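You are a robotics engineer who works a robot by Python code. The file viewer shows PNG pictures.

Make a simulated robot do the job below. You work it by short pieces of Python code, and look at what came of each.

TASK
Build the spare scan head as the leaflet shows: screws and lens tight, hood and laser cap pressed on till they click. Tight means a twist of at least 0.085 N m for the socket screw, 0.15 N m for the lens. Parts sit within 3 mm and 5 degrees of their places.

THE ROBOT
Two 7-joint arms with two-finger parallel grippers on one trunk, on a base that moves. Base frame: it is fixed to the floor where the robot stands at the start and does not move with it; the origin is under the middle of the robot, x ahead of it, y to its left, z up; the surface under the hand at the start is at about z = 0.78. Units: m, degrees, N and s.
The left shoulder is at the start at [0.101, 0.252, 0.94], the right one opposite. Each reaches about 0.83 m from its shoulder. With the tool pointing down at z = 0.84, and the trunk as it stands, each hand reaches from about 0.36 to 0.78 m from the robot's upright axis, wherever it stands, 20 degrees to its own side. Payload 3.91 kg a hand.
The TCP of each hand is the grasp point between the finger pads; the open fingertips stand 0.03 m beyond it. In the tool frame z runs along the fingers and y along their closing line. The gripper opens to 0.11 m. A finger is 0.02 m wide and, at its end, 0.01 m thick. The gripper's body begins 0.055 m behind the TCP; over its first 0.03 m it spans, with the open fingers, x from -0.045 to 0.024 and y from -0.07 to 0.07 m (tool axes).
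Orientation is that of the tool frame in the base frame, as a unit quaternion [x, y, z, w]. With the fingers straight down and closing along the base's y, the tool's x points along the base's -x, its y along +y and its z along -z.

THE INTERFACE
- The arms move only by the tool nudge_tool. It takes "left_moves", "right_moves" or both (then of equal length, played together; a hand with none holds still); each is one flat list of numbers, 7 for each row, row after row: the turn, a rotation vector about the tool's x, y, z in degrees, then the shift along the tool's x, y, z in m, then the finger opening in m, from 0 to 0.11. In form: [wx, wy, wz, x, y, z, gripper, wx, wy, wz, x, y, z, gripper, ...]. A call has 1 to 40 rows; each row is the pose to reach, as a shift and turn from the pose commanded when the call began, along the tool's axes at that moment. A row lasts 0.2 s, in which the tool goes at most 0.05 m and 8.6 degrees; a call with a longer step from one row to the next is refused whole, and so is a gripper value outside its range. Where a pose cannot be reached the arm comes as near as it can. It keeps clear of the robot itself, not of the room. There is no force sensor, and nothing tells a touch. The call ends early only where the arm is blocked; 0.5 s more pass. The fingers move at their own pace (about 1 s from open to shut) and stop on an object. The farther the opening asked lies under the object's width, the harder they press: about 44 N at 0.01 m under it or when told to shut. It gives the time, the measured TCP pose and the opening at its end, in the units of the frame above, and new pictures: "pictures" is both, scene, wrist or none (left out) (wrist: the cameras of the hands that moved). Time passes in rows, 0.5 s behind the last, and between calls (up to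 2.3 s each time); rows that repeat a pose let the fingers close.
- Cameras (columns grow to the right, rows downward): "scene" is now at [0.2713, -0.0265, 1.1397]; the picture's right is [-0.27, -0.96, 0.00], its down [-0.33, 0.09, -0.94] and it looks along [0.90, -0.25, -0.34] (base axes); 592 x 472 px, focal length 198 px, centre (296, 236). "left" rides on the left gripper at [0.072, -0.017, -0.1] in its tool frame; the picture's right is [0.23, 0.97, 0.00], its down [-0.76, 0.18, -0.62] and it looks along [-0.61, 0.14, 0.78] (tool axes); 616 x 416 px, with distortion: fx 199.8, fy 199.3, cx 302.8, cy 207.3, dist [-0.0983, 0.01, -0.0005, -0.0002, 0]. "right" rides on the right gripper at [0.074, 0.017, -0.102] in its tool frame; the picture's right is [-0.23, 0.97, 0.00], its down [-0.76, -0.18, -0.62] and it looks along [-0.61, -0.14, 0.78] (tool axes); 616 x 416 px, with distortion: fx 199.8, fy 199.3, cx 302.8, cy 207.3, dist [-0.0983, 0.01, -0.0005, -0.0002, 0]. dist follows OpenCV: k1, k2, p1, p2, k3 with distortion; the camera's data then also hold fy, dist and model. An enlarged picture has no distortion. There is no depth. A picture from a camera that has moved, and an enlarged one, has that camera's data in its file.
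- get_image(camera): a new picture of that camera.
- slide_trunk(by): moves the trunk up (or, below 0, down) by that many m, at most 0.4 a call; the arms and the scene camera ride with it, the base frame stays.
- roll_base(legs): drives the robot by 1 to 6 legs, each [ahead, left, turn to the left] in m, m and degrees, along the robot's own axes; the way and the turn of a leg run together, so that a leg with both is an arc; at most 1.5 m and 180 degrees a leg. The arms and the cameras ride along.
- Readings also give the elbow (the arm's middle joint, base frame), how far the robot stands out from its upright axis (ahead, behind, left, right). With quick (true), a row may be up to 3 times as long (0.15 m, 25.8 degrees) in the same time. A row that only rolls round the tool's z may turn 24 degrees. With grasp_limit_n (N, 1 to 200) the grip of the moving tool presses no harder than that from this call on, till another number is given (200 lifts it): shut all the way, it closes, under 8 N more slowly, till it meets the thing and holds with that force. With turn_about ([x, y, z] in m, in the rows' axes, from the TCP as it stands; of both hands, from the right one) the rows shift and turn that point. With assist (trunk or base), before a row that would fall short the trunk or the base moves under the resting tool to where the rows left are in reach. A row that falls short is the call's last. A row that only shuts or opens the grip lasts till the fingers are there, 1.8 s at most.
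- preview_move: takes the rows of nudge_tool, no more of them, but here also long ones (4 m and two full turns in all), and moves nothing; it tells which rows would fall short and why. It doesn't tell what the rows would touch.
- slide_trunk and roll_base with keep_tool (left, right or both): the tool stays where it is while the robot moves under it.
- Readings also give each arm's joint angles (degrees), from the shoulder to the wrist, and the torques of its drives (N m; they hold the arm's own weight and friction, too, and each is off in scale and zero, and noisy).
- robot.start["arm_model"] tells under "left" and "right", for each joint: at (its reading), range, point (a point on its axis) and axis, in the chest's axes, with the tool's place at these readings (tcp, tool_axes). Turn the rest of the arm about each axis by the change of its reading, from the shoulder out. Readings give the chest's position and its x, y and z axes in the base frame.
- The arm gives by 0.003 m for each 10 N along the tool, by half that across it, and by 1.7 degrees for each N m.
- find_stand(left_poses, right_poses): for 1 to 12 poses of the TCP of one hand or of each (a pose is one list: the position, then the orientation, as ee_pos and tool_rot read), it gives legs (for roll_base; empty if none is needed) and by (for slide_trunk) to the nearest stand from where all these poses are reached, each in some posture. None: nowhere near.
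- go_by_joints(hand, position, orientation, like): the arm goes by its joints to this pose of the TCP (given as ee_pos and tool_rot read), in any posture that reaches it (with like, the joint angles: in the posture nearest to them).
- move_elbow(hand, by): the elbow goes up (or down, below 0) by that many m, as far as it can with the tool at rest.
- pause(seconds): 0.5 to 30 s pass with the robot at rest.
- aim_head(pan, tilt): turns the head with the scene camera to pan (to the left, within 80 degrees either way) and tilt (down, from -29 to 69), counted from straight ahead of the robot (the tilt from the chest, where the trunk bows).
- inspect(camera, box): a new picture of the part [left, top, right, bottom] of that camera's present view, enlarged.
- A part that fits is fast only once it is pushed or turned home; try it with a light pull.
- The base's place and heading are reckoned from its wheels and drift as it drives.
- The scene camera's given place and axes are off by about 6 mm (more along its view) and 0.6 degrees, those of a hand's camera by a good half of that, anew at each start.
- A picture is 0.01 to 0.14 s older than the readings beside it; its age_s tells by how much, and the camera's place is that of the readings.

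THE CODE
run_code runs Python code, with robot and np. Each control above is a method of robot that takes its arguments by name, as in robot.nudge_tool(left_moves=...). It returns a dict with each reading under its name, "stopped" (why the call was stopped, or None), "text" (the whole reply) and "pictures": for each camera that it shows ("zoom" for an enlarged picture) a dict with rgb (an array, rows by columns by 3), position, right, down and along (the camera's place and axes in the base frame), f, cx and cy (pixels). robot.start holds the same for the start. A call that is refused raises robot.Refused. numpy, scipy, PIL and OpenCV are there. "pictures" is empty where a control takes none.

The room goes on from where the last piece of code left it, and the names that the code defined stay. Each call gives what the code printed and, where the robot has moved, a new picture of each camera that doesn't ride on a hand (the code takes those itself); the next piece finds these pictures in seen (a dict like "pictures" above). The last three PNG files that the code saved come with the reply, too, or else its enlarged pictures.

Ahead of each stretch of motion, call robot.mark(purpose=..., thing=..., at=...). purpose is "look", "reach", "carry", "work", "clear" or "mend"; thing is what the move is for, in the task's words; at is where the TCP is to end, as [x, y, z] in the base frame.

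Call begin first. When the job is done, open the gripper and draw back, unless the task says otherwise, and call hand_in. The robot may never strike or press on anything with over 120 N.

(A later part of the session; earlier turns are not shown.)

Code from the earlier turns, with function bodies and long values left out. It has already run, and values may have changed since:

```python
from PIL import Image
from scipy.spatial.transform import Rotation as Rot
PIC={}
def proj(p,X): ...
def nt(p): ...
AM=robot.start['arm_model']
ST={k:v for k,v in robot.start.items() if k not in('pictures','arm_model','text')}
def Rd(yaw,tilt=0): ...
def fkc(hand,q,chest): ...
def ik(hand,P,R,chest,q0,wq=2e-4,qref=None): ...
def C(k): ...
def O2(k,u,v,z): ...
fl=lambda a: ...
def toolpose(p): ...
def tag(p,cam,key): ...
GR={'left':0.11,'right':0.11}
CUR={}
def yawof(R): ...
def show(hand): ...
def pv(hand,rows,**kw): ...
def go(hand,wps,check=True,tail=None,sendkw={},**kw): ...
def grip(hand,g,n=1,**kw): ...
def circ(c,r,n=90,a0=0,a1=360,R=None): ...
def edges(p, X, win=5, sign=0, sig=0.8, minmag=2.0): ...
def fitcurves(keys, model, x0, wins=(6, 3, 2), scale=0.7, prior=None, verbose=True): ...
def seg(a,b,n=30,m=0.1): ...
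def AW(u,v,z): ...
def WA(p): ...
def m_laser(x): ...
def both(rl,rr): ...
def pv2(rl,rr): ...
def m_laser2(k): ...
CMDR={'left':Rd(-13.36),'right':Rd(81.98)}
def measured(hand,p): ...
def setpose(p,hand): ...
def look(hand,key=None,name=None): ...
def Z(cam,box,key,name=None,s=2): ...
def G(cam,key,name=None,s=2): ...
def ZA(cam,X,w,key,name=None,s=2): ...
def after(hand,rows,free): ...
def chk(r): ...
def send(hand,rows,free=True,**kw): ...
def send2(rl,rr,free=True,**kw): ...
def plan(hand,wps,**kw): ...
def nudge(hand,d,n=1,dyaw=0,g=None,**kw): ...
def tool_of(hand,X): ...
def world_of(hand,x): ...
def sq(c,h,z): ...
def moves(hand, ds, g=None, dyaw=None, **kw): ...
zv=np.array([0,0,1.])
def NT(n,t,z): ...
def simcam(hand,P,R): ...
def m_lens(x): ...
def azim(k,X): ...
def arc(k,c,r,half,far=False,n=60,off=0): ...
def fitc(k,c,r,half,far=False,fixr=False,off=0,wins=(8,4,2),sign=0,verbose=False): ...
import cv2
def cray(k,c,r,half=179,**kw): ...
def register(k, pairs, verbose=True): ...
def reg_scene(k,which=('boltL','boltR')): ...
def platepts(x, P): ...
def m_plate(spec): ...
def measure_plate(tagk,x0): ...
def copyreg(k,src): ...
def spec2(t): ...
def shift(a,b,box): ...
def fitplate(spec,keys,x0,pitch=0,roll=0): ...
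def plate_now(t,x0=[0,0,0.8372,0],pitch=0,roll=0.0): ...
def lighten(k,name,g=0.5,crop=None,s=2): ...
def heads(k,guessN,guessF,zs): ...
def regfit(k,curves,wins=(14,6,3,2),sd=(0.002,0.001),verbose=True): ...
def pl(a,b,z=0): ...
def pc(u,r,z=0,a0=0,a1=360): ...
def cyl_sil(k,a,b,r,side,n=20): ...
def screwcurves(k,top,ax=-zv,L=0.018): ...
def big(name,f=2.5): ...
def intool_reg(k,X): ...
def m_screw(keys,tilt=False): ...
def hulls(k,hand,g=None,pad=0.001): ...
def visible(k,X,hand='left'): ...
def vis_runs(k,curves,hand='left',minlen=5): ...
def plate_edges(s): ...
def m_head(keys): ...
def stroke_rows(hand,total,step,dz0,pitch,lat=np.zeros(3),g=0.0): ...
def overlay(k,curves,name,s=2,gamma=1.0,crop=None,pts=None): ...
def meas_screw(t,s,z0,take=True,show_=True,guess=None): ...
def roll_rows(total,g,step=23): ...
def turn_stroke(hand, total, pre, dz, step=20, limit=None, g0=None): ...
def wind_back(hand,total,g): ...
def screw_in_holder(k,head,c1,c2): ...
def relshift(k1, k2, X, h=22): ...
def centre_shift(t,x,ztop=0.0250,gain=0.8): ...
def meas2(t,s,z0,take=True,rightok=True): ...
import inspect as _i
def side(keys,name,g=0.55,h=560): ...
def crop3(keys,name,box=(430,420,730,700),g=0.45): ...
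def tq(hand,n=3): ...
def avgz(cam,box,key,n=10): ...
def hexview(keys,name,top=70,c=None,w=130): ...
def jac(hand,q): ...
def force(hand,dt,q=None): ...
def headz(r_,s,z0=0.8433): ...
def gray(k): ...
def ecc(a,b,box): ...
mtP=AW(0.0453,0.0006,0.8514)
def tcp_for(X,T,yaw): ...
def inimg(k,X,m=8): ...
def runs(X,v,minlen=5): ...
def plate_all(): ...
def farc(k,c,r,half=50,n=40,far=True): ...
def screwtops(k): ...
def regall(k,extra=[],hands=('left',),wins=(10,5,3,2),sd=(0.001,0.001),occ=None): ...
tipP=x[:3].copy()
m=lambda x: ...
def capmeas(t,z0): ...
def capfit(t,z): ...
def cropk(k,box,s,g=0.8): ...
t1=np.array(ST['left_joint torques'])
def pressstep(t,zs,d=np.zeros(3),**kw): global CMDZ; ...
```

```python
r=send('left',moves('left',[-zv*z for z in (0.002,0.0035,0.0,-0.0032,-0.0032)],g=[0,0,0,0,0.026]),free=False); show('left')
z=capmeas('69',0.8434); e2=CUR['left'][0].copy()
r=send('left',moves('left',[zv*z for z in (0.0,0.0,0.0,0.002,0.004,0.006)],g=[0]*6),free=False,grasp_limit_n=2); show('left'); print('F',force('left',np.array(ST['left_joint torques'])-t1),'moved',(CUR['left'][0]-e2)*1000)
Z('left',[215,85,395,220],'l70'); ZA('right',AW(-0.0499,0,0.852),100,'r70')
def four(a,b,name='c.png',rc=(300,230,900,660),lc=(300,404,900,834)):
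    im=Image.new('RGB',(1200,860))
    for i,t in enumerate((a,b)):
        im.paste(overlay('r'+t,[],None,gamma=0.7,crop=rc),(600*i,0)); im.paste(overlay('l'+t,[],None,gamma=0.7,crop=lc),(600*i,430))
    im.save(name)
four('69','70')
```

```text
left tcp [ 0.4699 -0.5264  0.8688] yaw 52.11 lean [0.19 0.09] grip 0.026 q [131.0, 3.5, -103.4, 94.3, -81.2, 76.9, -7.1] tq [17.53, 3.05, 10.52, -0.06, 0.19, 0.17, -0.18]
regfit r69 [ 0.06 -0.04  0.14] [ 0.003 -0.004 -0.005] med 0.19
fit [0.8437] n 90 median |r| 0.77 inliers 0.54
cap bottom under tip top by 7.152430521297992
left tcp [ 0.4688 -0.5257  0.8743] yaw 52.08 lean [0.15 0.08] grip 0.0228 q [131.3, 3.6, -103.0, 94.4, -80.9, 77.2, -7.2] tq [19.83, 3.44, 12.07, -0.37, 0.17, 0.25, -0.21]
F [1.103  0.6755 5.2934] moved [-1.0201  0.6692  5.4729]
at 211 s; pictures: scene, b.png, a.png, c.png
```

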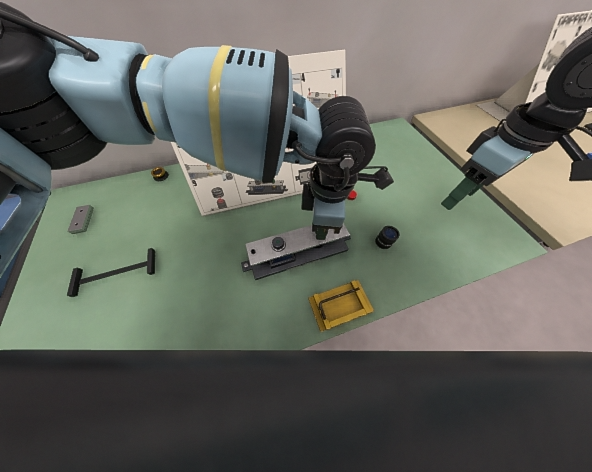

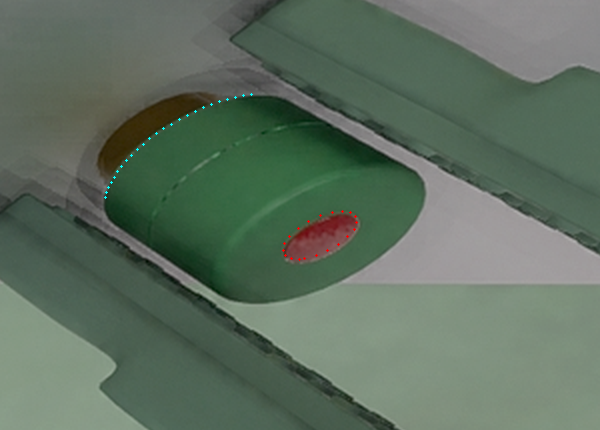

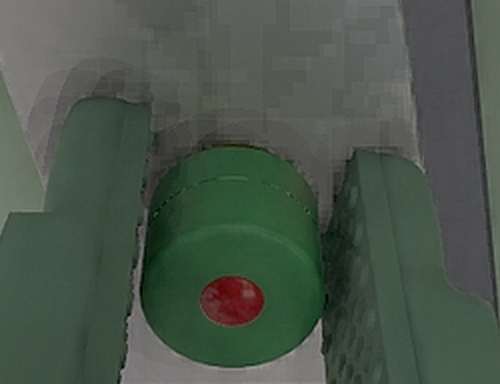

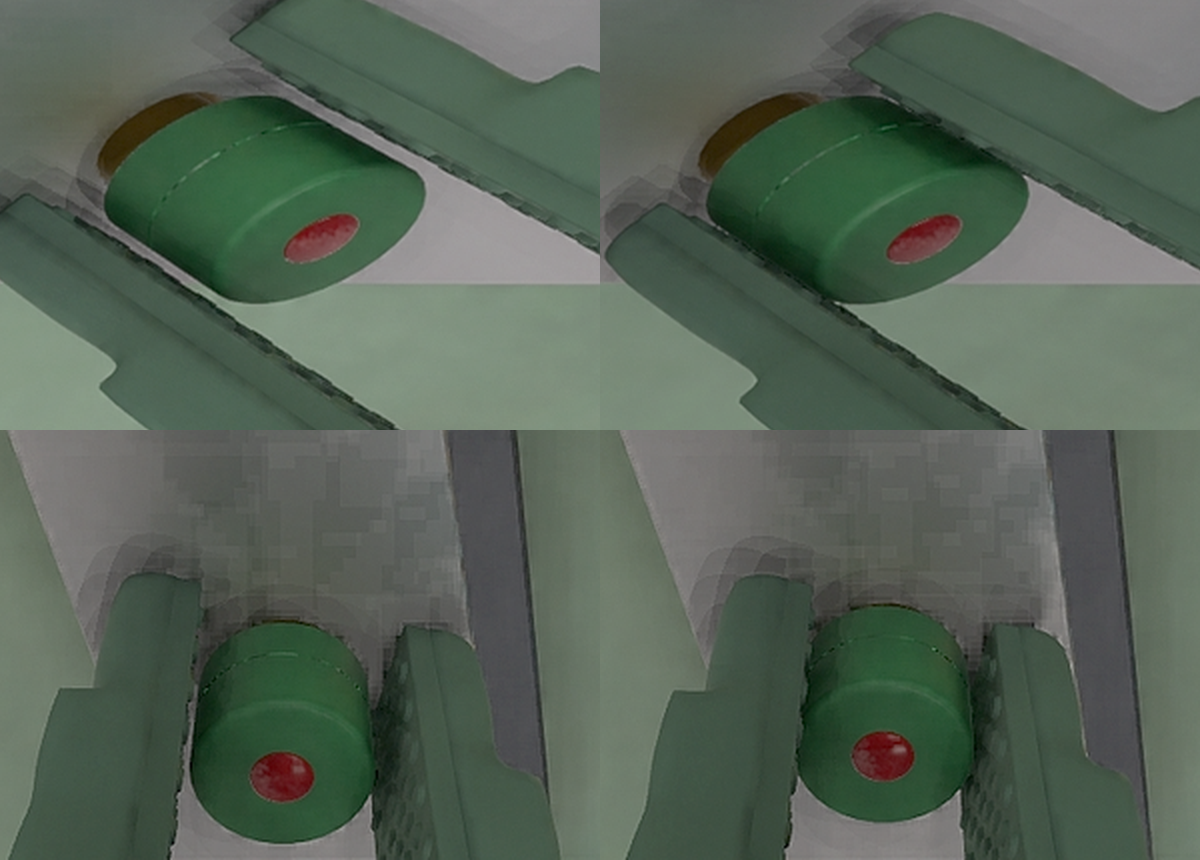

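```python
ringP=np.array([0.9201,-0.2557,0.797]); print(nt(ringP), NT(1,0,0)-NT(0,0,0), NT(0,1,0)-NT(0,0,0))
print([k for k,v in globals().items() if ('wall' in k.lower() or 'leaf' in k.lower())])
ZA('scene',ringP,110,'s71'); overlay('s71',[circ(ringP,0.0175,40)],'a.png',gamma=0.7)
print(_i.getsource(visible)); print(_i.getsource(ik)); print(ST['robot x, y, heading'])
e=CUR['left'][0]
for yaw in (-40,-20,0,20,40,60):
    rows=plan('left',[(np.r_[e[:2],0.91],None,0.03),(NT(0.64,-0.10,0.92),None,None),(ringP+[0,0,0.07],yaw,0.05),(ringP+[0,0,0.022],yaw,None)])
    print(yaw,len(rows),pv('left',rows)[:300])
```

```text
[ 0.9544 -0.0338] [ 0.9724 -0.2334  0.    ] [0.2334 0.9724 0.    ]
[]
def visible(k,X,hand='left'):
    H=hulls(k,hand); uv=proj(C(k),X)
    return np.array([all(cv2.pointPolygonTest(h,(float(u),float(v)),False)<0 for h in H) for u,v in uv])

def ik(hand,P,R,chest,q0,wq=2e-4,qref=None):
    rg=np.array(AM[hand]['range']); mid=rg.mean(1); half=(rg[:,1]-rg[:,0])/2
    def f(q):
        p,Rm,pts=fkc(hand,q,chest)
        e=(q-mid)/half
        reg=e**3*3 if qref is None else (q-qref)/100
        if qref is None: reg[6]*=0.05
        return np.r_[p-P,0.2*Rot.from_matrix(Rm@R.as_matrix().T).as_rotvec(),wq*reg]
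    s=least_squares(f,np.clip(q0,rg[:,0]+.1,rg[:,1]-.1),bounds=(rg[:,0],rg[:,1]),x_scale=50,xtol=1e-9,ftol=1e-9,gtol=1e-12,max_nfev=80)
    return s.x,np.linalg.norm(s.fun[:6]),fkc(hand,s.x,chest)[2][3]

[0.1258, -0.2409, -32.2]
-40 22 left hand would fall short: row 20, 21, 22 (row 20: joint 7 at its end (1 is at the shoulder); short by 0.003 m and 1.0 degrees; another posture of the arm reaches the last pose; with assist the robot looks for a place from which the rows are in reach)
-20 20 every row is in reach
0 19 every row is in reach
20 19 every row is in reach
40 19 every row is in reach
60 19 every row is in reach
at 211 s; pictures: scene, a.png
```

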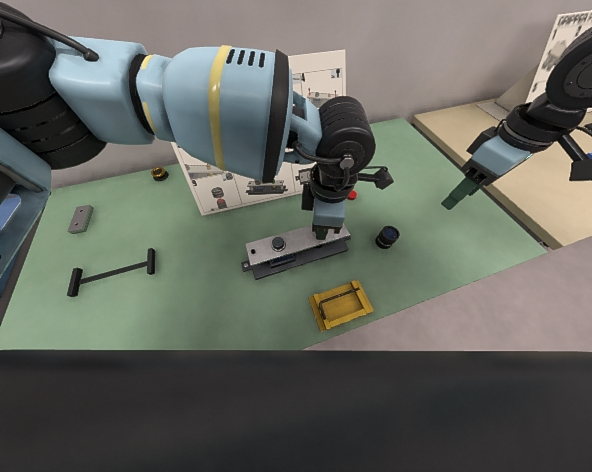

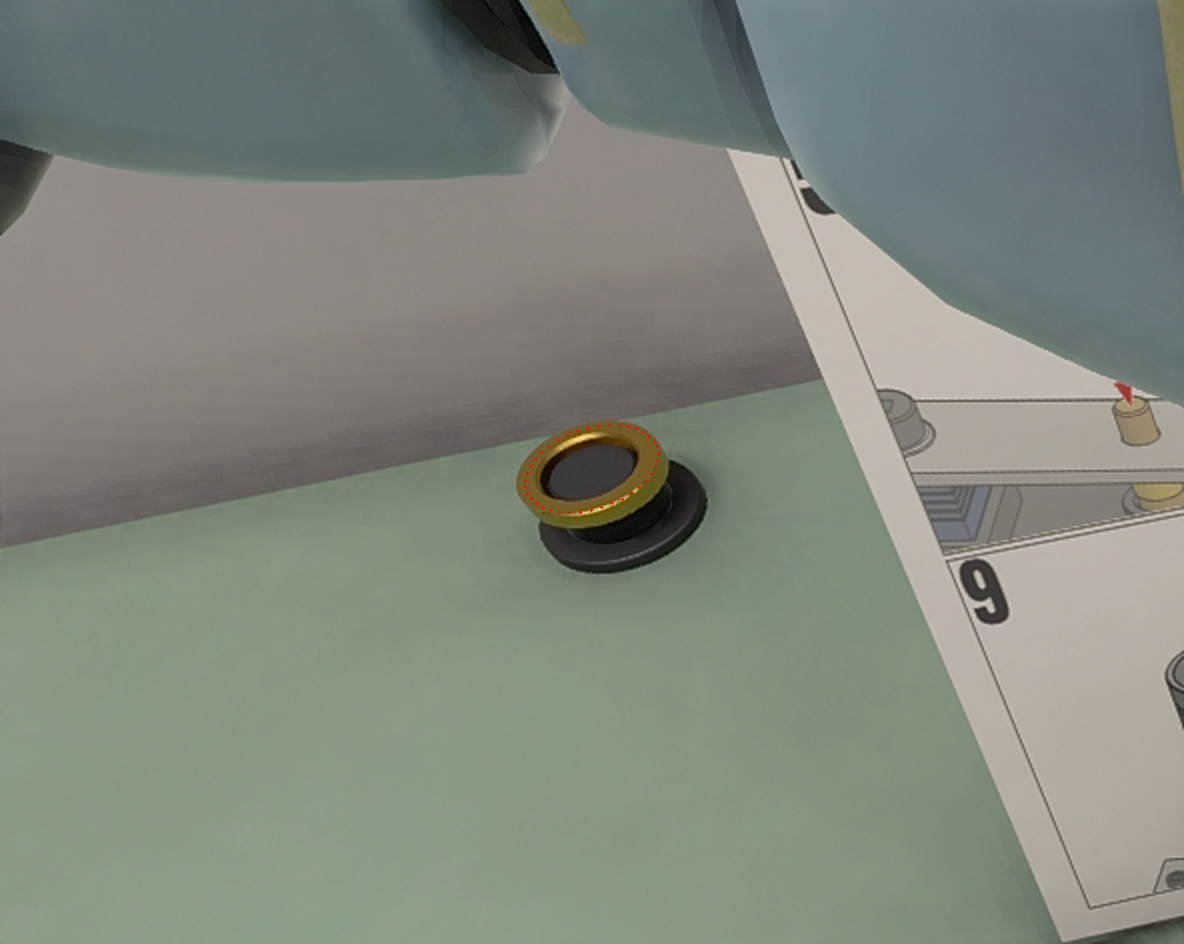

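```python
for uv in ((2,548),(400,466),(820,380)): print(nt(O2('s71',*uv,0.78)))
print('leaflet edge',nt(O2('s71',1062,940,0.78)))
G('scene','S71'); overlay('S71',[],'a.png',gamma=0.7)
overlay('S0',[],'b.png',gamma=0.7); 
overlay('L12',[],'c.png',gamma=0.7)
print(AM['left']['point'],AM['left']['axis'],AM['left']['tcp'])
```

```text
[0.9961 0.1337]
[0.9964 0.029 ]
[ 0.9965 -0.0882]
leaflet edge [ 0.7612 -0.138 ]
[[0.02, 0.182, 0.0], [0.02, 0.252, 0.0], [0.0379, 0.2597, 0.0979], [0.0739, 0.2486, 0.3297], [0.0694, 0.1742, 0.4006], [0.0446, -0.0104, 0.4952], [0.0792, -0.0104, 0.4525]] [[0.0, -1.0, 0.0], [-0.9836, 0.0, 0.1802], [-0.1797, -0.0775, -0.9807], [0.9642, -0.2116, -0.1599], [0.1188, 0.8836, -0.4529], [0.7591, 0.2132, 0.615], [-0.6298, 0.0016, 0.7768]] [0.1642, -0.0107, 0.3476]
at 211 s; pictures: a.png, b.png, c.png
```

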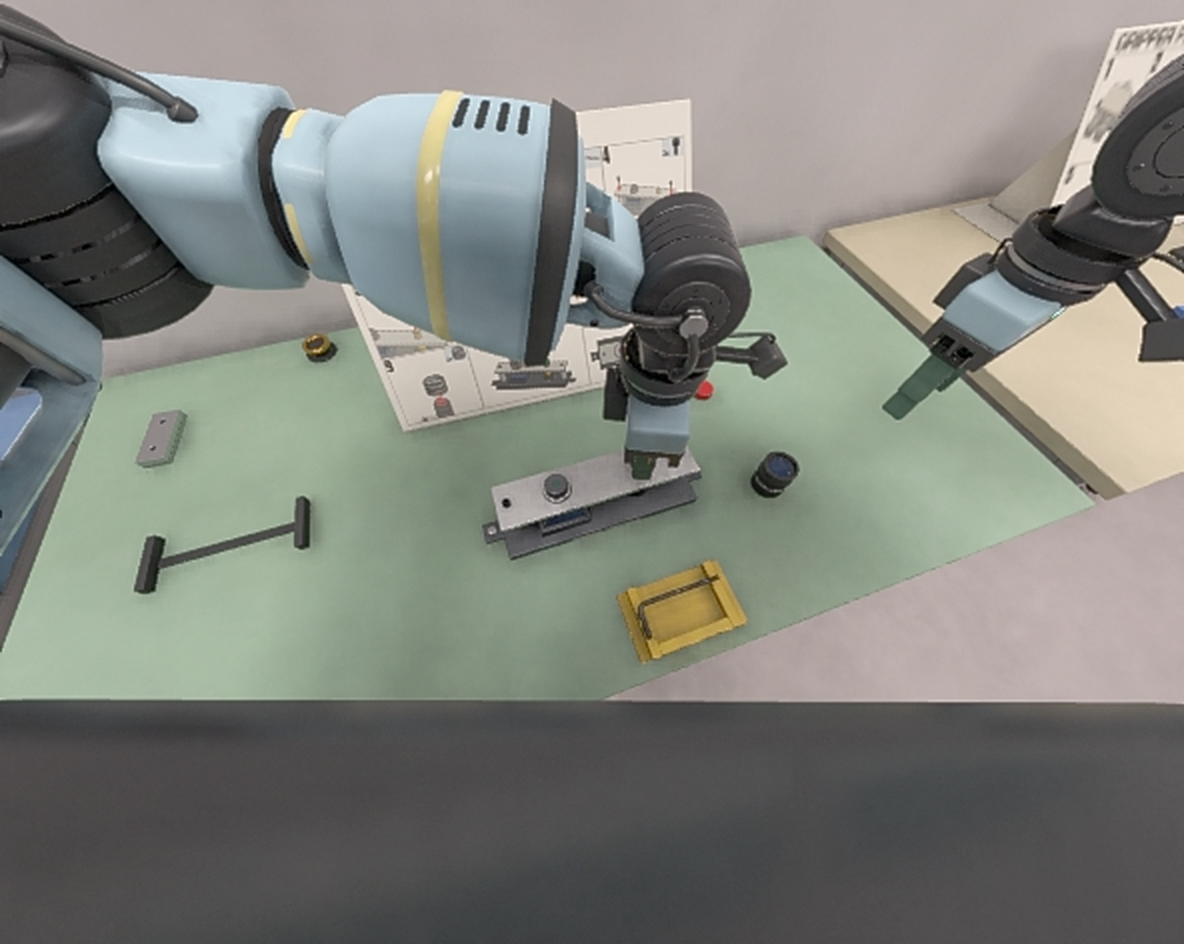

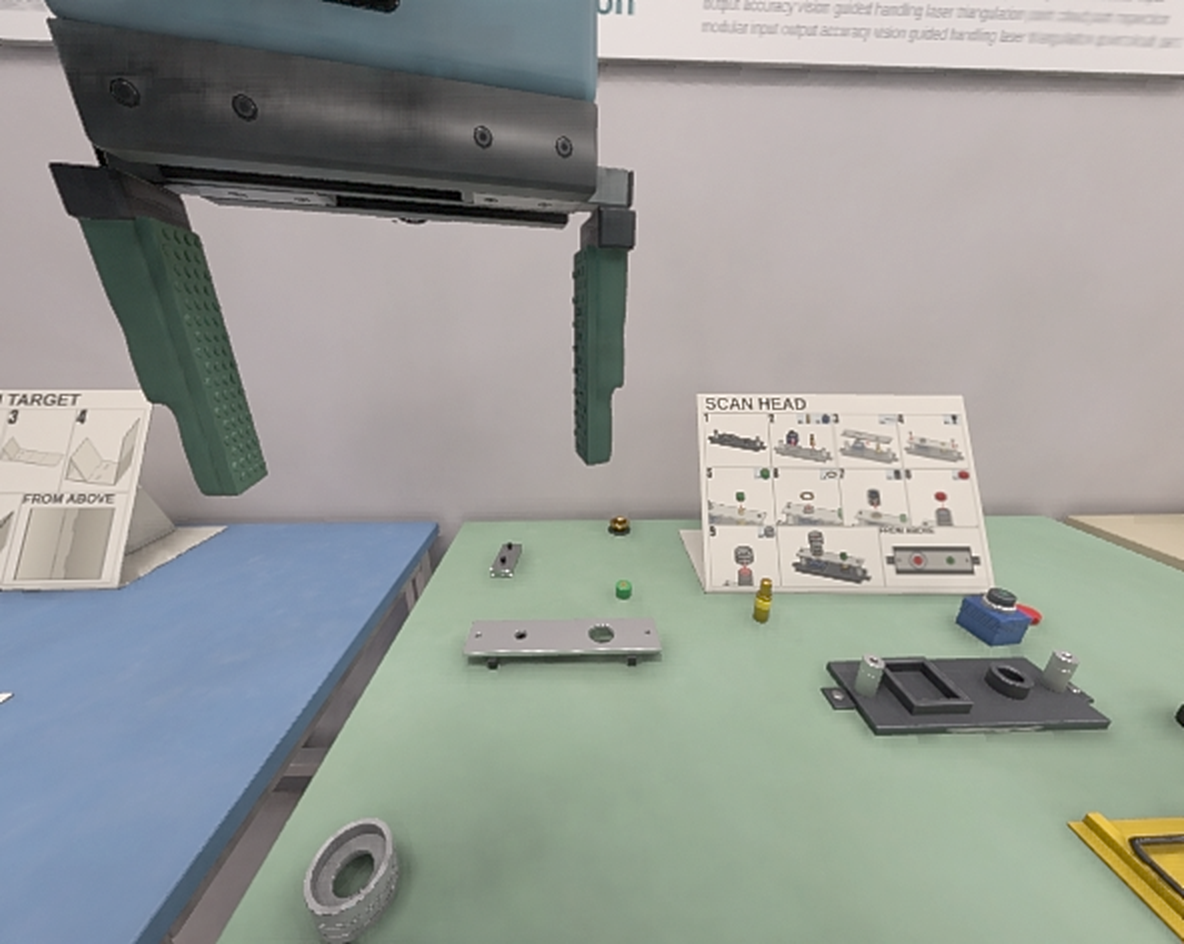

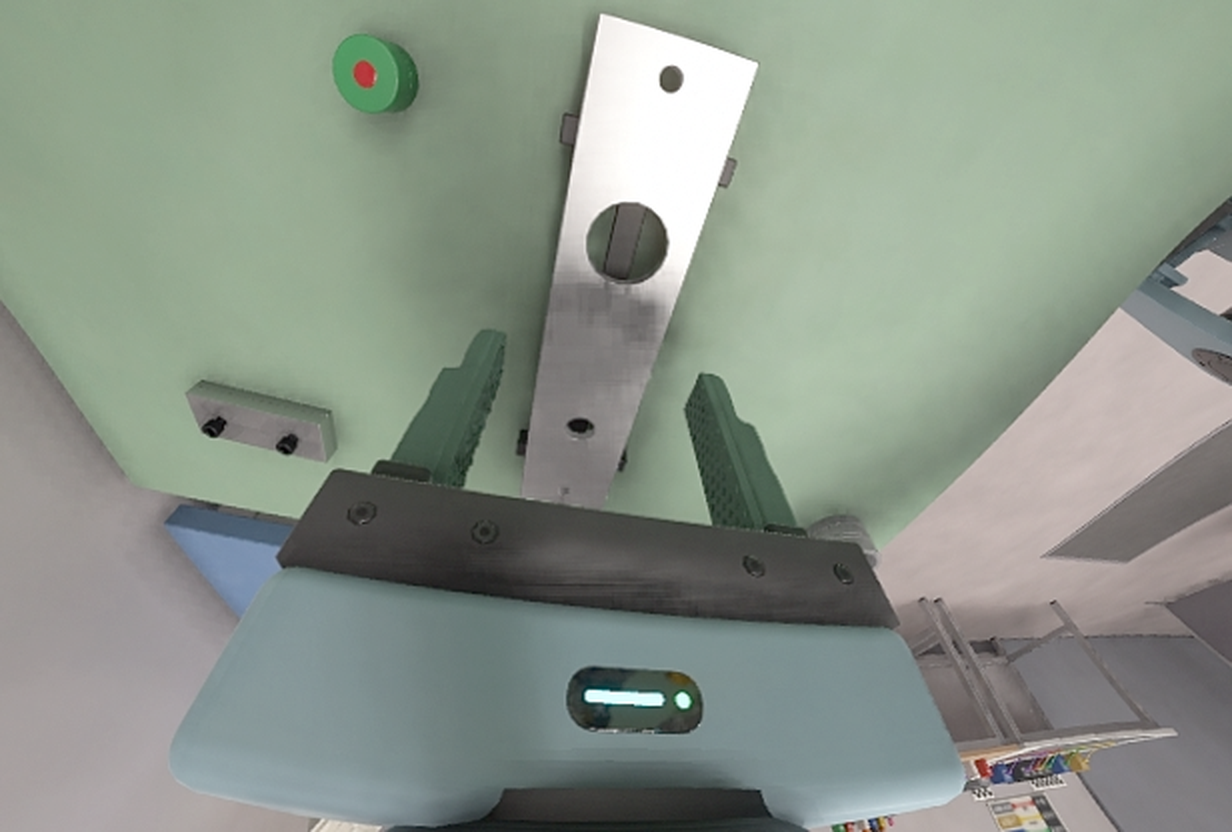

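```python
def Rp(yaw,pitch): return Rd(yaw)*Rot.from_rotvec([0,pitch,0],degrees=True)
PITCH={'left':0.0,'right':0.0}
def yaw_y(R):
    y=R.apply([0,1,0]); return np.degrees(np.arctan2(-y[0],y[1]))
def plan2(hand,wps,v=0.04,w=8.0,rad=0.03,ease=True,start=None):
    # wps: (pos, yaw, pitch, grip[, speed])
    e,R0_=start or (CUR[hand][0],CMDR[hand]); y0=yaw_y(R0_); p0=PITCH[hand]
    S=[np.r_[e,y0,p0,GR[hand]]];Vs=[]
    for wp in wps:
        l=S[-1]; S.append(np.r_[np.array(wp[0],float),[l[3+i] if wp[1+i] is None else wp[1+i] for i in range(3)]]); Vs.append(wp[4] if len(wp)>4 else v)
    S=np.array(S); n=len(S); dense=[S[0]];vel=[]
    def cut(i,j):
        L=np.linalg.norm(S[j,:3]-S[i,:3]); return S[i]+(S[j]-S[i])*min(0.45,rad/max(L,1e-9))
    for i in range(1,n):
        a=dense[-1]; b=cut(i,i-1) if i<n-1 else S[i]
        for s in np.linspace(0,1,60)[1:]: dense.append(a+(b-a)*s); vel.append(Vs[i-1])
        if i<n-1:
            c=cut(i,i+1)
            for s in np.linspace(0,1,40)[1:]: dense.append((1-s)**2*b+2*s*(1-s)*S[i]+s*s*c); vel.append(Vs[i-1]*(1-s)+Vs[i]*s)
    D=np.array(dense); dd=np.diff(D,axis=0)
    dt=np.maximum(np.linalg.norm(dd[:,:3],axis=1)/np.array(vel),np.hypot(dd[:,3],dd[:,4])/w)+1e-9
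    T=np.r_[0,np.cumsum(dt)]; N=int(np.ceil(T[-1]+(1.0 if ease else 0))); wts=np.ones(N)
    if ease and N>=3: wts[0]=0.55; wts[-1]=0.45
    ts=np.cumsum(wts)/wts.sum()*T[-1]; Q=np.stack([np.interp(ts,T,D[:,k]) for k in range(6)],1)
    lean0=(Rp(y0,p0).inv()*R0_).as_rotvec(); rows=[]
    for i,q in enumerate(Q):
        f=min(1,(i+1)/max(1,min(N,3))); Rw=Rp(q[3],q[4])*Rot.from_rotvec(lean0*(1-f))
        assert abs(q[3]-y0)<175
        rows.append(list((R0_.inv()*Rw).as_rotvec(degrees=True))+list(R0_.inv().apply(q[:3]-e))+[float(np.clip(q[5],0,0.11))])
    return np.array(rows)
print(yaw_y(Rd(30)),yaw_y(Rp(30,-10)),Rp(0,-10).apply([0,0,1]))
ringT=np.array([0,0,0.0280])   # ring's mid-plane centre in the tool
yawR=-12
tgR=(ringP-zv*0.0023)-Rp(yawR,-10).apply(ringT); print(tgR,nt(tgR))
e=CUR['left'][0]
rows=plan2('left',[(np.r_[e[:2],0.912],None,None,0.034,0.025),(NT(0.64,-0.10,0.92),yawR+5,-3,0.05),(NT(0.74,-0.03,0.905),yawR,-10,None),(tgR+[-0.012,0.003,0.05],None,None,0.056),(tgR+zv*0.022,None,None,None,0.02)],rad=0.035)
rows=np.vstack([[0,0,0,0,0,0,0.032],rows]); rows[1:,6]=np.maximum(rows[1:,6],0.032)
t=pv('left',rows); print(len(rows),t)
q,err,el=ik('left',tgR,Rp(yawR,-10),(np.array(ST['chest position']),np.array(ST['chest axes']).T),np.array([132.0, 63.4, -112.9, 106.2, -89.0, 76.0, -110])) if 0 else (None,None,None)
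```

```text
29.999999999999996 29.999999999999996 [ 0.1736  0.     -0.9848]
[ 0.9153 -0.2547  0.8223] [ 0.9495 -0.034 ]
21 every row is in reach
at 211 s; pictures: scene
```

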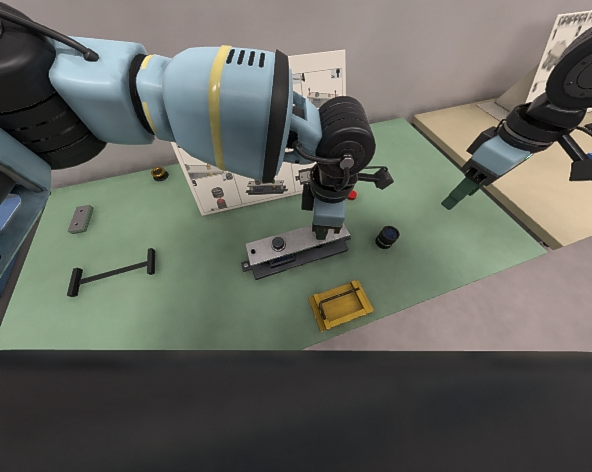

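```python
ch=(np.array(ST['chest position']),np.array(ST['chest axes']).T)
q=np.array(ST['left_joint angles'],float); e,R=CUR['left'][0],CMDR['left']; ok=True
for i,row in enumerate(rows):
    q,err,el=ik('left',e+R.apply(row[3:6]),R*Rot.from_rotvec(row[:3],degrees=True),ch,q,qref=q)
    p,_,pts=fkc('left',q,ch)
    if i%3==2 or i==len(rows)-1: print(i,'tcp',nt(p).round(3),'wrist',nt(pts[5]).round(3),pts[5][2].round(3),'elbow',nt(pts[3]).round(3),pts[3][2].round(3))
```

```text
2 tcp [ 0.581 -0.39 ] wrist [ 0.581 -0.391] 1.099 elbow [ 0.641 -0.092] 1.147
5 tcp [ 0.604 -0.279] wrist [ 0.601 -0.282] 1.105 elbow [0.656 0.019] 1.151
8 tcp [ 0.627 -0.165] wrist [ 0.619 -0.168] 1.108 elbow [0.63  0.139] 1.142
11 tcp [ 0.683 -0.07 ] wrist [ 0.663 -0.071] 1.102 elbow [0.58  0.225] 1.12
14 tcp [ 0.787 -0.031] wrist [ 0.754 -0.032] 1.084 elbow [0.583 0.223] 1.111
17 tcp [ 0.902 -0.033] wrist [ 0.869 -0.034] 1.065 elbow [0.628 0.156] 1.103
20 tcp [ 0.95  -0.034] wrist [ 0.917 -0.035] 1.031 elbow [0.648 0.11 ] 1.08
at 211 s; pictures: none, as the robot has not moved
```

```python
robot.mark(purpose='reach',thing='spacer ring',at=fl(tgR))
r=send('left',rows,grasp_limit_n=20); PITCH['left']=-10; show('left')
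Z('left',[215,105,395,240],'l72'); overlay('l72',[circ(ringP,0.0185,40)],'a.png',gamma=0.7)
ZA('scene',ringP+zv*0.03,110,'s72'); overlay('s72',[circ(ringP,0.0185,40)],'b.png',gamma=0.7)
ZA('right',AW(-0.0,0,0.852),110,'r72'); overlay('r72',[],'c.png',gamma=0.7)
```

```text
left tcp [ 0.9166 -0.2546  0.8457] yaw -12.03 lean [ 9.74 -2.17] grip 0.0556 q [123.6, 41.2, -104.6, 57.1, -87.3, 71.9, -143.6] tq [21.35, 1.69, 8.86, 0.39, 0.04, 0.0, -0.16]
at 215 s; pictures: scene, a.png, b.png, c.png
```

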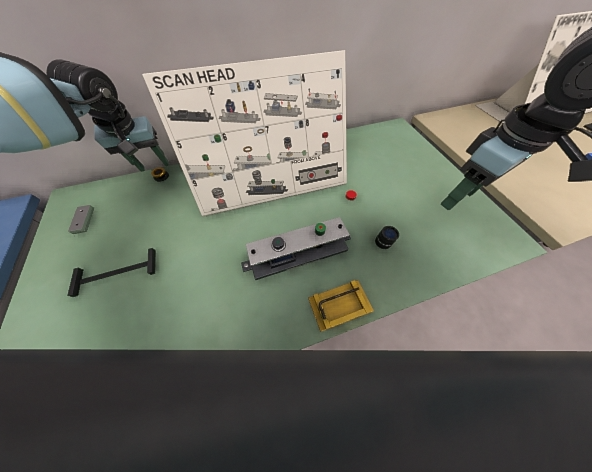

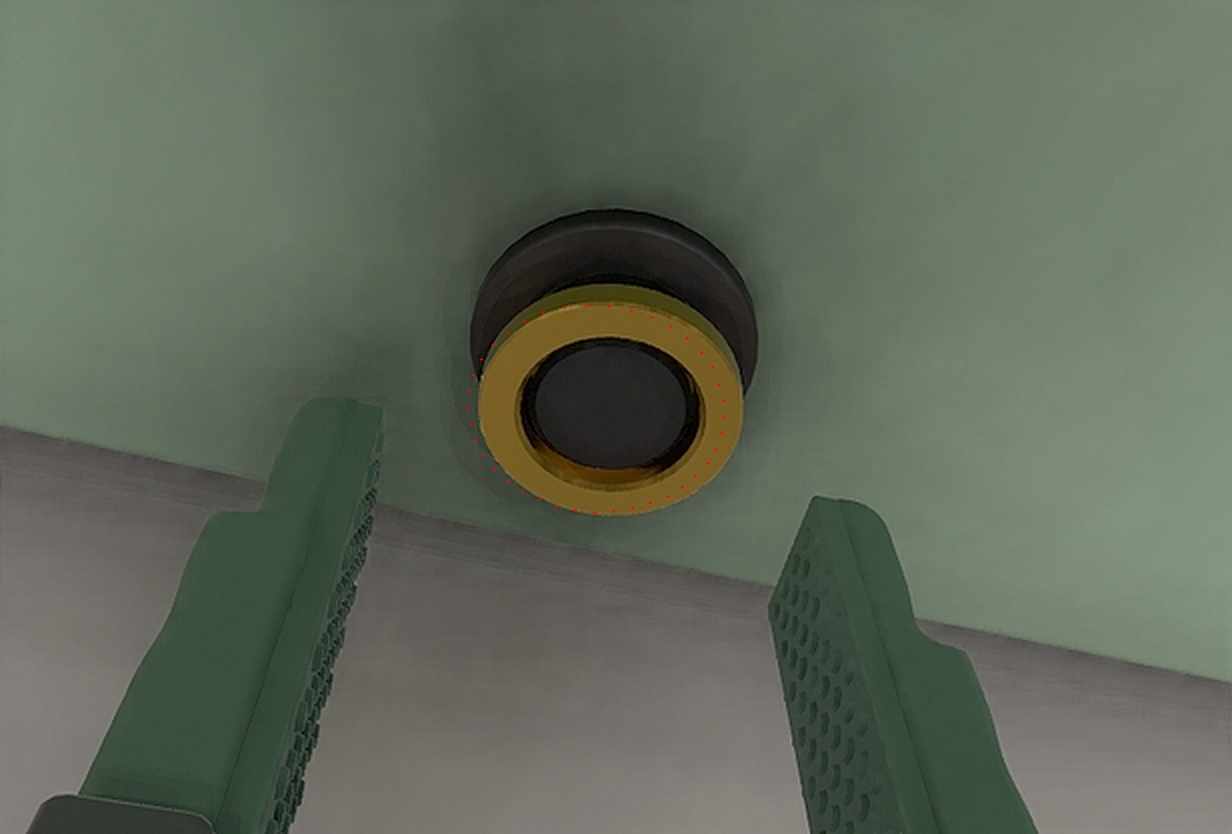

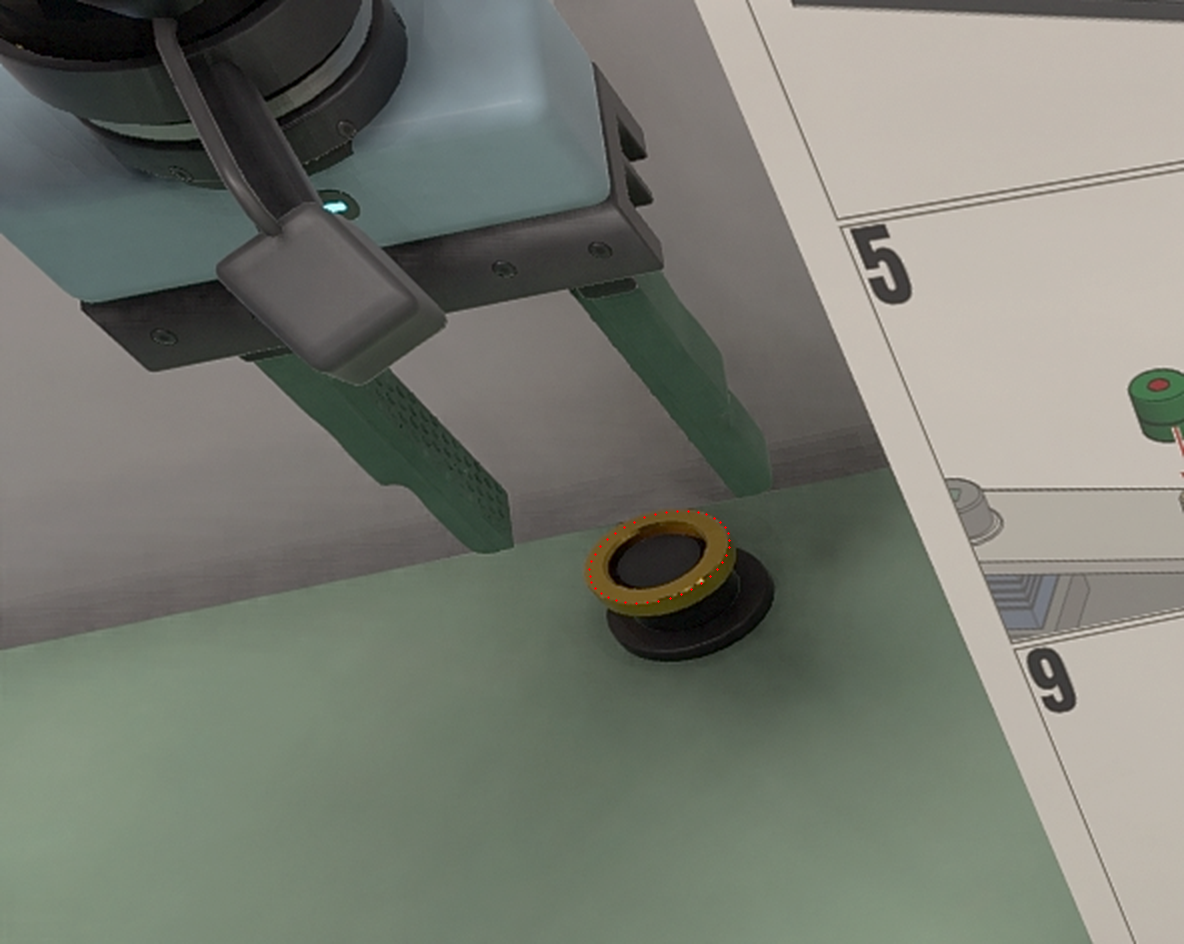

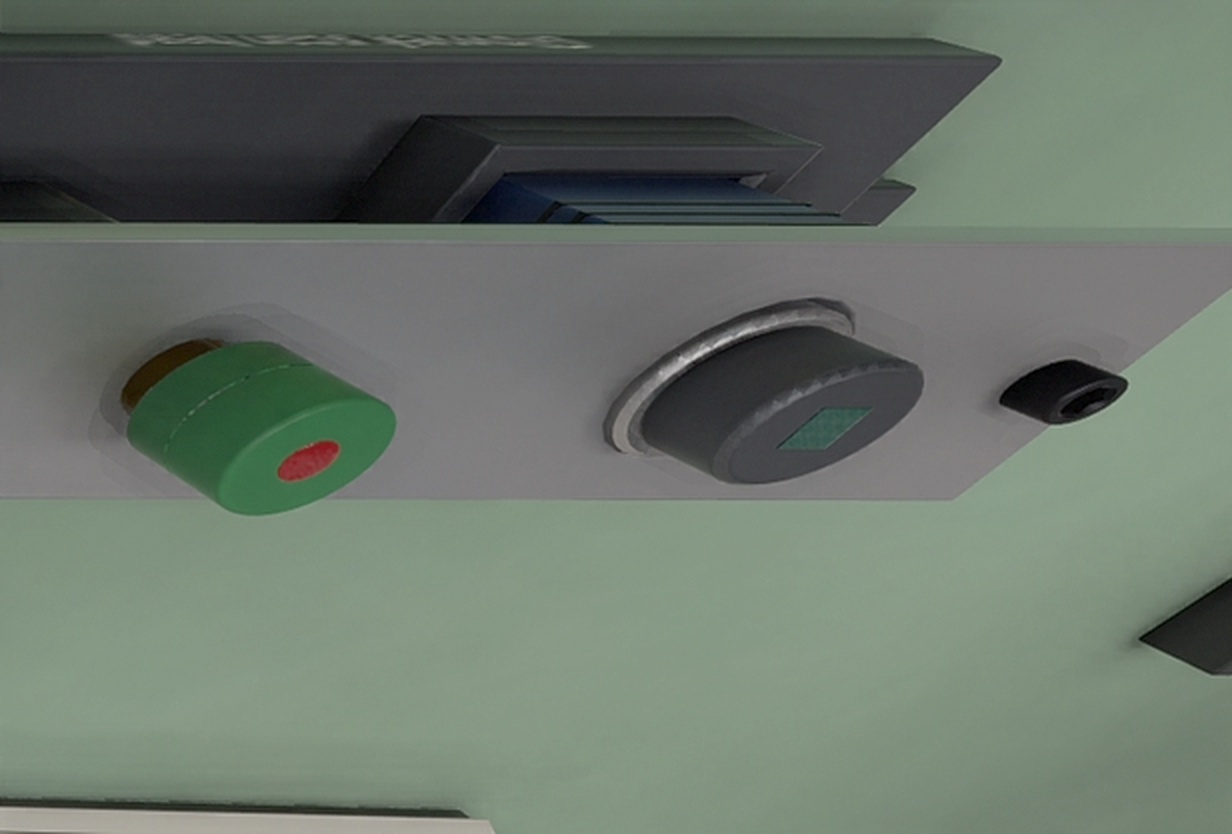

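```python
k='l72'
c0=O2(k,611,408,0.797); print(c0)
def mr(x,ks=('l72',)):
    cx,cy,zt,Ro,th,Rb=x[:6]; out=[]
    for k in ks:
        o=np.array([x[6],x[7],0]) if k!='l72' else np.zeros(3)
        c=np.array([cx,cy,0])+o
        out+=[(k,farc(k,c+zv*(zt-0.0002),Ro-0.0001,85,70),0),(k,farc(k,c+zv*(zt-th+0.0002),Ro-0.0001,60,60,far=False),0),(k,farc(k,c+zv*0.7802,Rb,75,70,far=False),0)]
    return out
x=fitcurves([k],mr,[c0[0],c0[1],0.797,0.019,0.0045,0.022],wins=(8,4,2))
overlay(k,[c[::2] for _,c,_ in mr(x)],'a.png',gamma=0.6,crop=(420,170,820,560))
x2=fitcurves(['l72','s72'],lambda x:mr(x,('l72','s72')),[*x,*(ringP[:2]-x[:2])],wins=(6,3,2))
overlay('s72',[c[::2] for q,c,_ in mr(x2,('s72',))],'b.png',gamma=0.6,crop=(540,460,820,700))
```

```text
[ 0.9184 -0.2536  0.797 ]
fit [ 0.9186 -0.2536  0.7991  0.0189  0.0048  0.0217] n 200 median |r| 0.07 inliers 1.0
fit [ 0.9186 -0.2536  0.7992  0.0189  0.005   0.0217 -0.0005 -0.0016] n 400 median |r| 0.08 inliers 1.0
at 215 s; pictures: a.png, b.png
```

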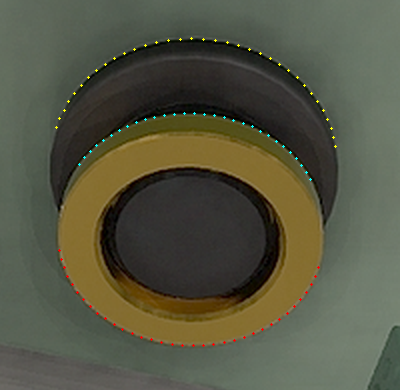

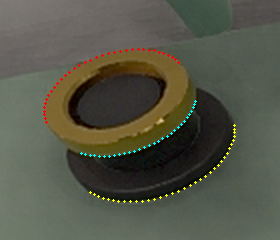

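```python
ringM=np.array([x2[0],x2[1],0.7967]); ringT=np.array([0,-0.0003,0.0268])
e,R=toolpose(PIC['l72']); sh=R.inv().apply(ringM-e)-ringT; print(sh*1000)
w=R.apply(sh); lat=R.inv().apply(w*[1,1,0]); dn=sh-lat
rows=[[0,0,0,*(lat+dn*0.35),0.052],[0,0,0,*(lat+dn*0.8),0.048],[0,0,0,*sh,0.046],[0,0,0,*sh,0.0]]
r=send('left',np.array(rows),free=False,grasp_limit_n=20); show('left')
Z('left',[215,105,395,240],'l73'); overlay('l73',[],'a.png',gamma=0.7)
ZA('scene',ringP,60,'s73'); overlay('s73',[],'b.png',gamma=0.6)
```

```text
[ 6.8021  1.7391 21.7585]
left tcp [ 0.9125 -0.2516  0.8249] yaw -12.06 lean [ 9.88 -2.22] grip 0.036 q [121.6, 41.8, -104.8, 58.0, -88.1, 69.6, -142.8] tq [20.72, 1.34, 9.12, -0.16, 0.13, 0.08, -0.21]
at 217 s; pictures: scene, a.png, b.png
```

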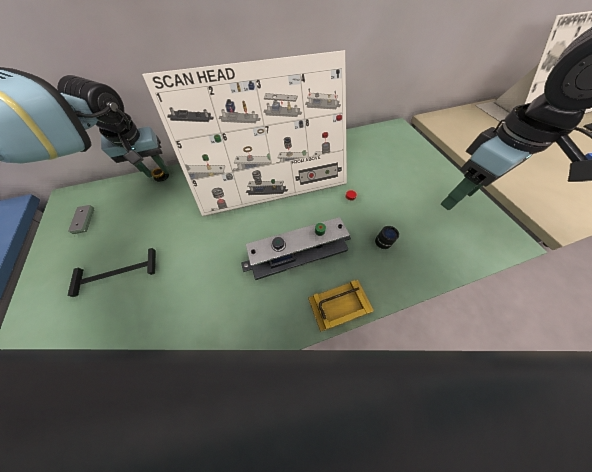

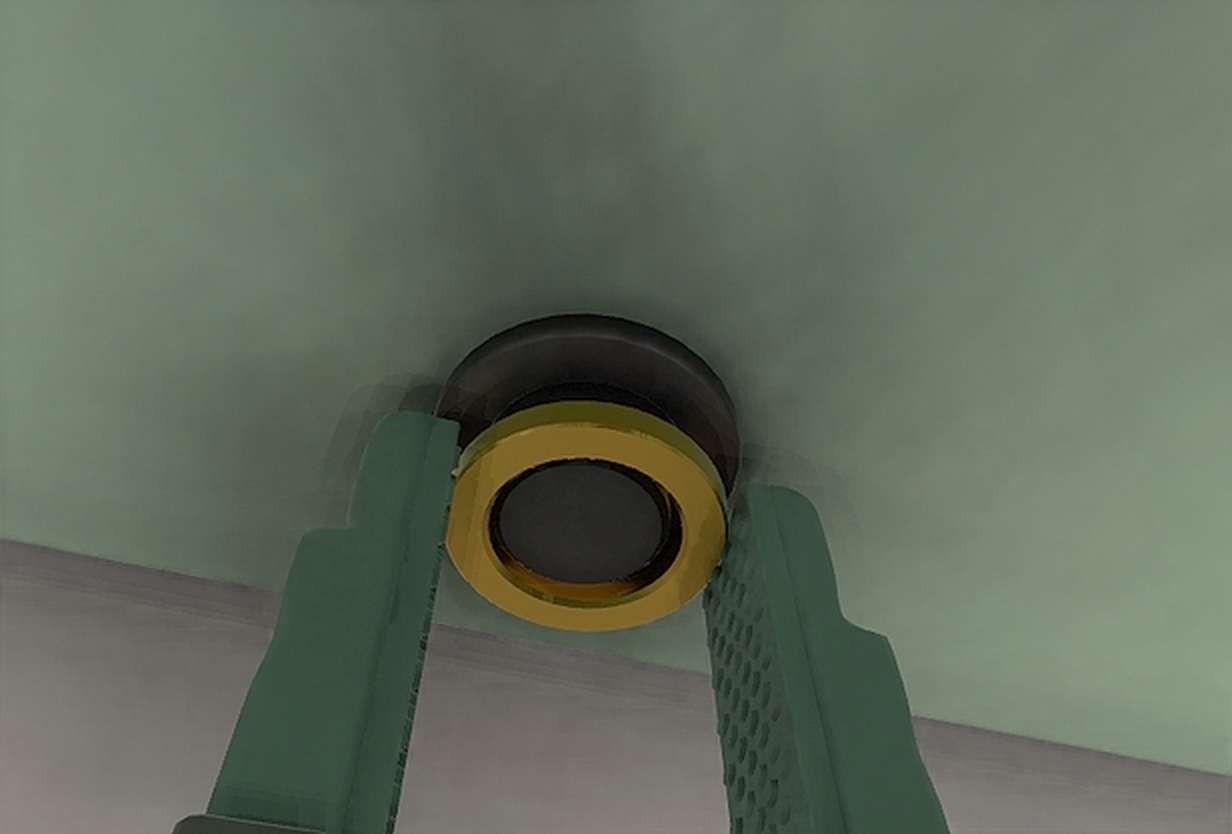

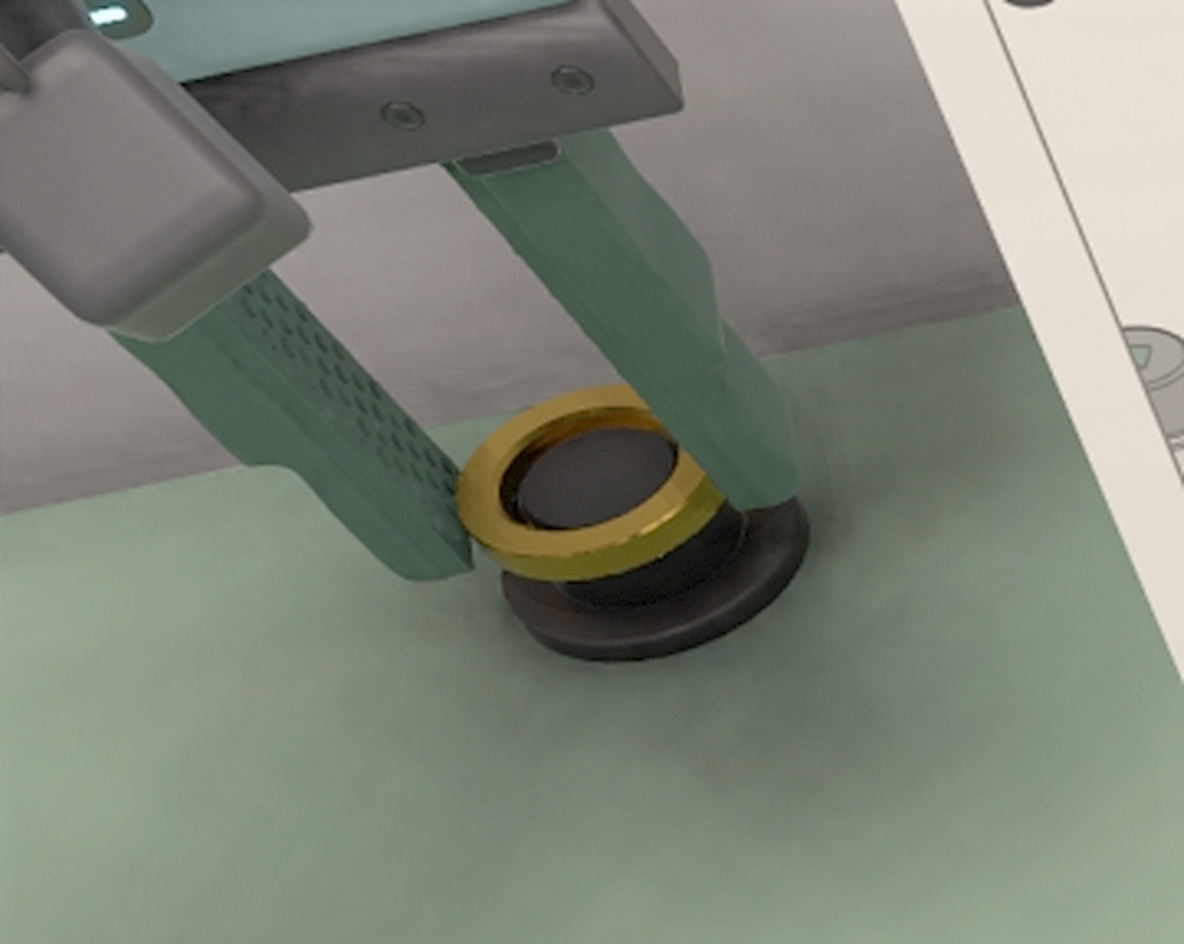

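```python
k='l73'
def m73(x):
    cx,cy,zt,dx,dy=x; c=np.array([cx,cy,0])
    return [(k,farc(k,c+zv*(zt-0.0002),0.0188,50,60),0),(k,farc(k,c+zv*(zt-0.0047),0.0188,50,60,far=False),0),(k,farc(k,c+[dx,dy,0]+zv*0.7802,0.0217,55,70,far=False),0)]
x=fitcurves([k],m73,[*ringM[:2],0.7992,0,0],wins=(10,4,2),prior=lambda y:[y[3]/0.0003,y[4]/0.0003])
ringTop=np.array([x[0],x[1],x[2]]); print('top in tool',intool_reg(k,ringTop)*1000)
ringB=intool_reg(k,ringTop-zv*0.0049); ringAx=toolpose(PIC[k])[1].inv().apply(zv); print(ringB*1000,ringAx)
overlay(k,[c[::2] for _,c,_ in m73(x)],'a.png',gamma=0.6,crop=(400,290,800,680))
# mount
copyreg('r72','r49'); regall('r72',hands=(),wins=(3,2),sd=(0.0005,0.0005))
ZA('scene',AW(0,0,0.84),125,'s73b'); regall('s73b',hands=(),wins=(8,4,2))
mm=lambda x:[(q,farc(q,np.r_[x[0],x[1],x[2]-0.0006],x[3]-0.0004,70,50),0) for q in('r72','s73b')]+[(q,cyl_sil(q,np.r_[x[:2],0.8415],np.r_[x[:2],0.849],x[3],s),0) for q in ('r72','s73b') for s in(-1,1)]
x=fitcurves(['r72','s73b'],mm,[*mtP,0.0122],wins=(5,3,2)); print('mount',WA(x[:3])*1000,x[3]); mtP=x[:3].copy(); mtR=x[3]
overlay('r72',[c for q,c,_ in mm(x) if q=='r72']+[circ(np.r_[mtP[:2],0.8372],0.015,40)],'b.png',gamma=0.6,crop=(560,250,980,520))
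```

```text
fit [ 0.9176 -0.2533  0.7998  0.0003 -0.0007] n 192 median |r| 0.07 inliers 0.99
top in tool [-0.8441 -0.5031 25.7197]
[ 0.0218 -0.4941 30.5425] [-0.1767 -0.0018 -0.9843]
regfit r72 [-0.07  0.16  0.06] [0.005 0.001 0.004] med 0.26
regfit s73b [ 0.05 -0.28  0.1 ] [-0.023 -0.007  0.033] med 0.19
fit [ 0.4924 -0.4322  0.8513  0.0124] n 180 median |r| 0.24 inliers 1.0
mount [ 45.2009   0.3757 851.3149] 0.012444009066290458
at 217 s; pictures: a.png, b.png
```

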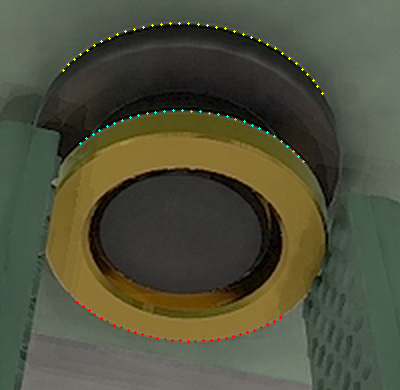

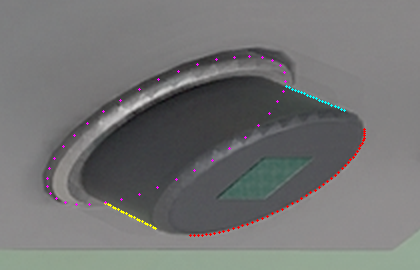

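```python
e=CUR['left'][0]; yawM=45
tg=mtP+zv*0.005-Rp(yawM,-10).apply(ringB)
rows=plan2('left',[(e+zv*0.035,None,None,None,0.015),(NT(0.76,-0.03,0.90),None,None,None),(NT(0.63,-0.10,0.91),5,None,None),(tg+zv*0.02,yawM,None,None),(tg,None,None,None,0.012)],rad=0.03)
t=pv('left',rows); print(len(rows),t)
if 'every row' in t:
    robot.mark(purpose='carry',thing='spacer ring',at=fl(tg-zv*0.017))
    r=send('left',rows); show('left')
    Z('left',[215,85,395,220],'l74'); ZA('right',mtP,100,'r74')
    cb=world_of('left',ringB)
    for k,n in (('l74','a.png'),('r74','b.png')): overlay(k,[circ(mtP,0.0124,30),circ(cb,0.0189,40),circ(cb+zv*0.0049,0.0189,40)],n,gamma=0.7)
```

```text
19 every row is in reach
left tcp [ 0.4886 -0.4358  0.8843] yaw 44.99 lean [7.12 6.89] grip 0.036 q [133.7, 13.4, -102.2, 110.7, -83.6, 87.1, -7.6] tq [16.71, 2.87, 10.2, 0.34, 0.05, 0.28, -0.16]
at 222 s; pictures: scene, a.png, b.png
```

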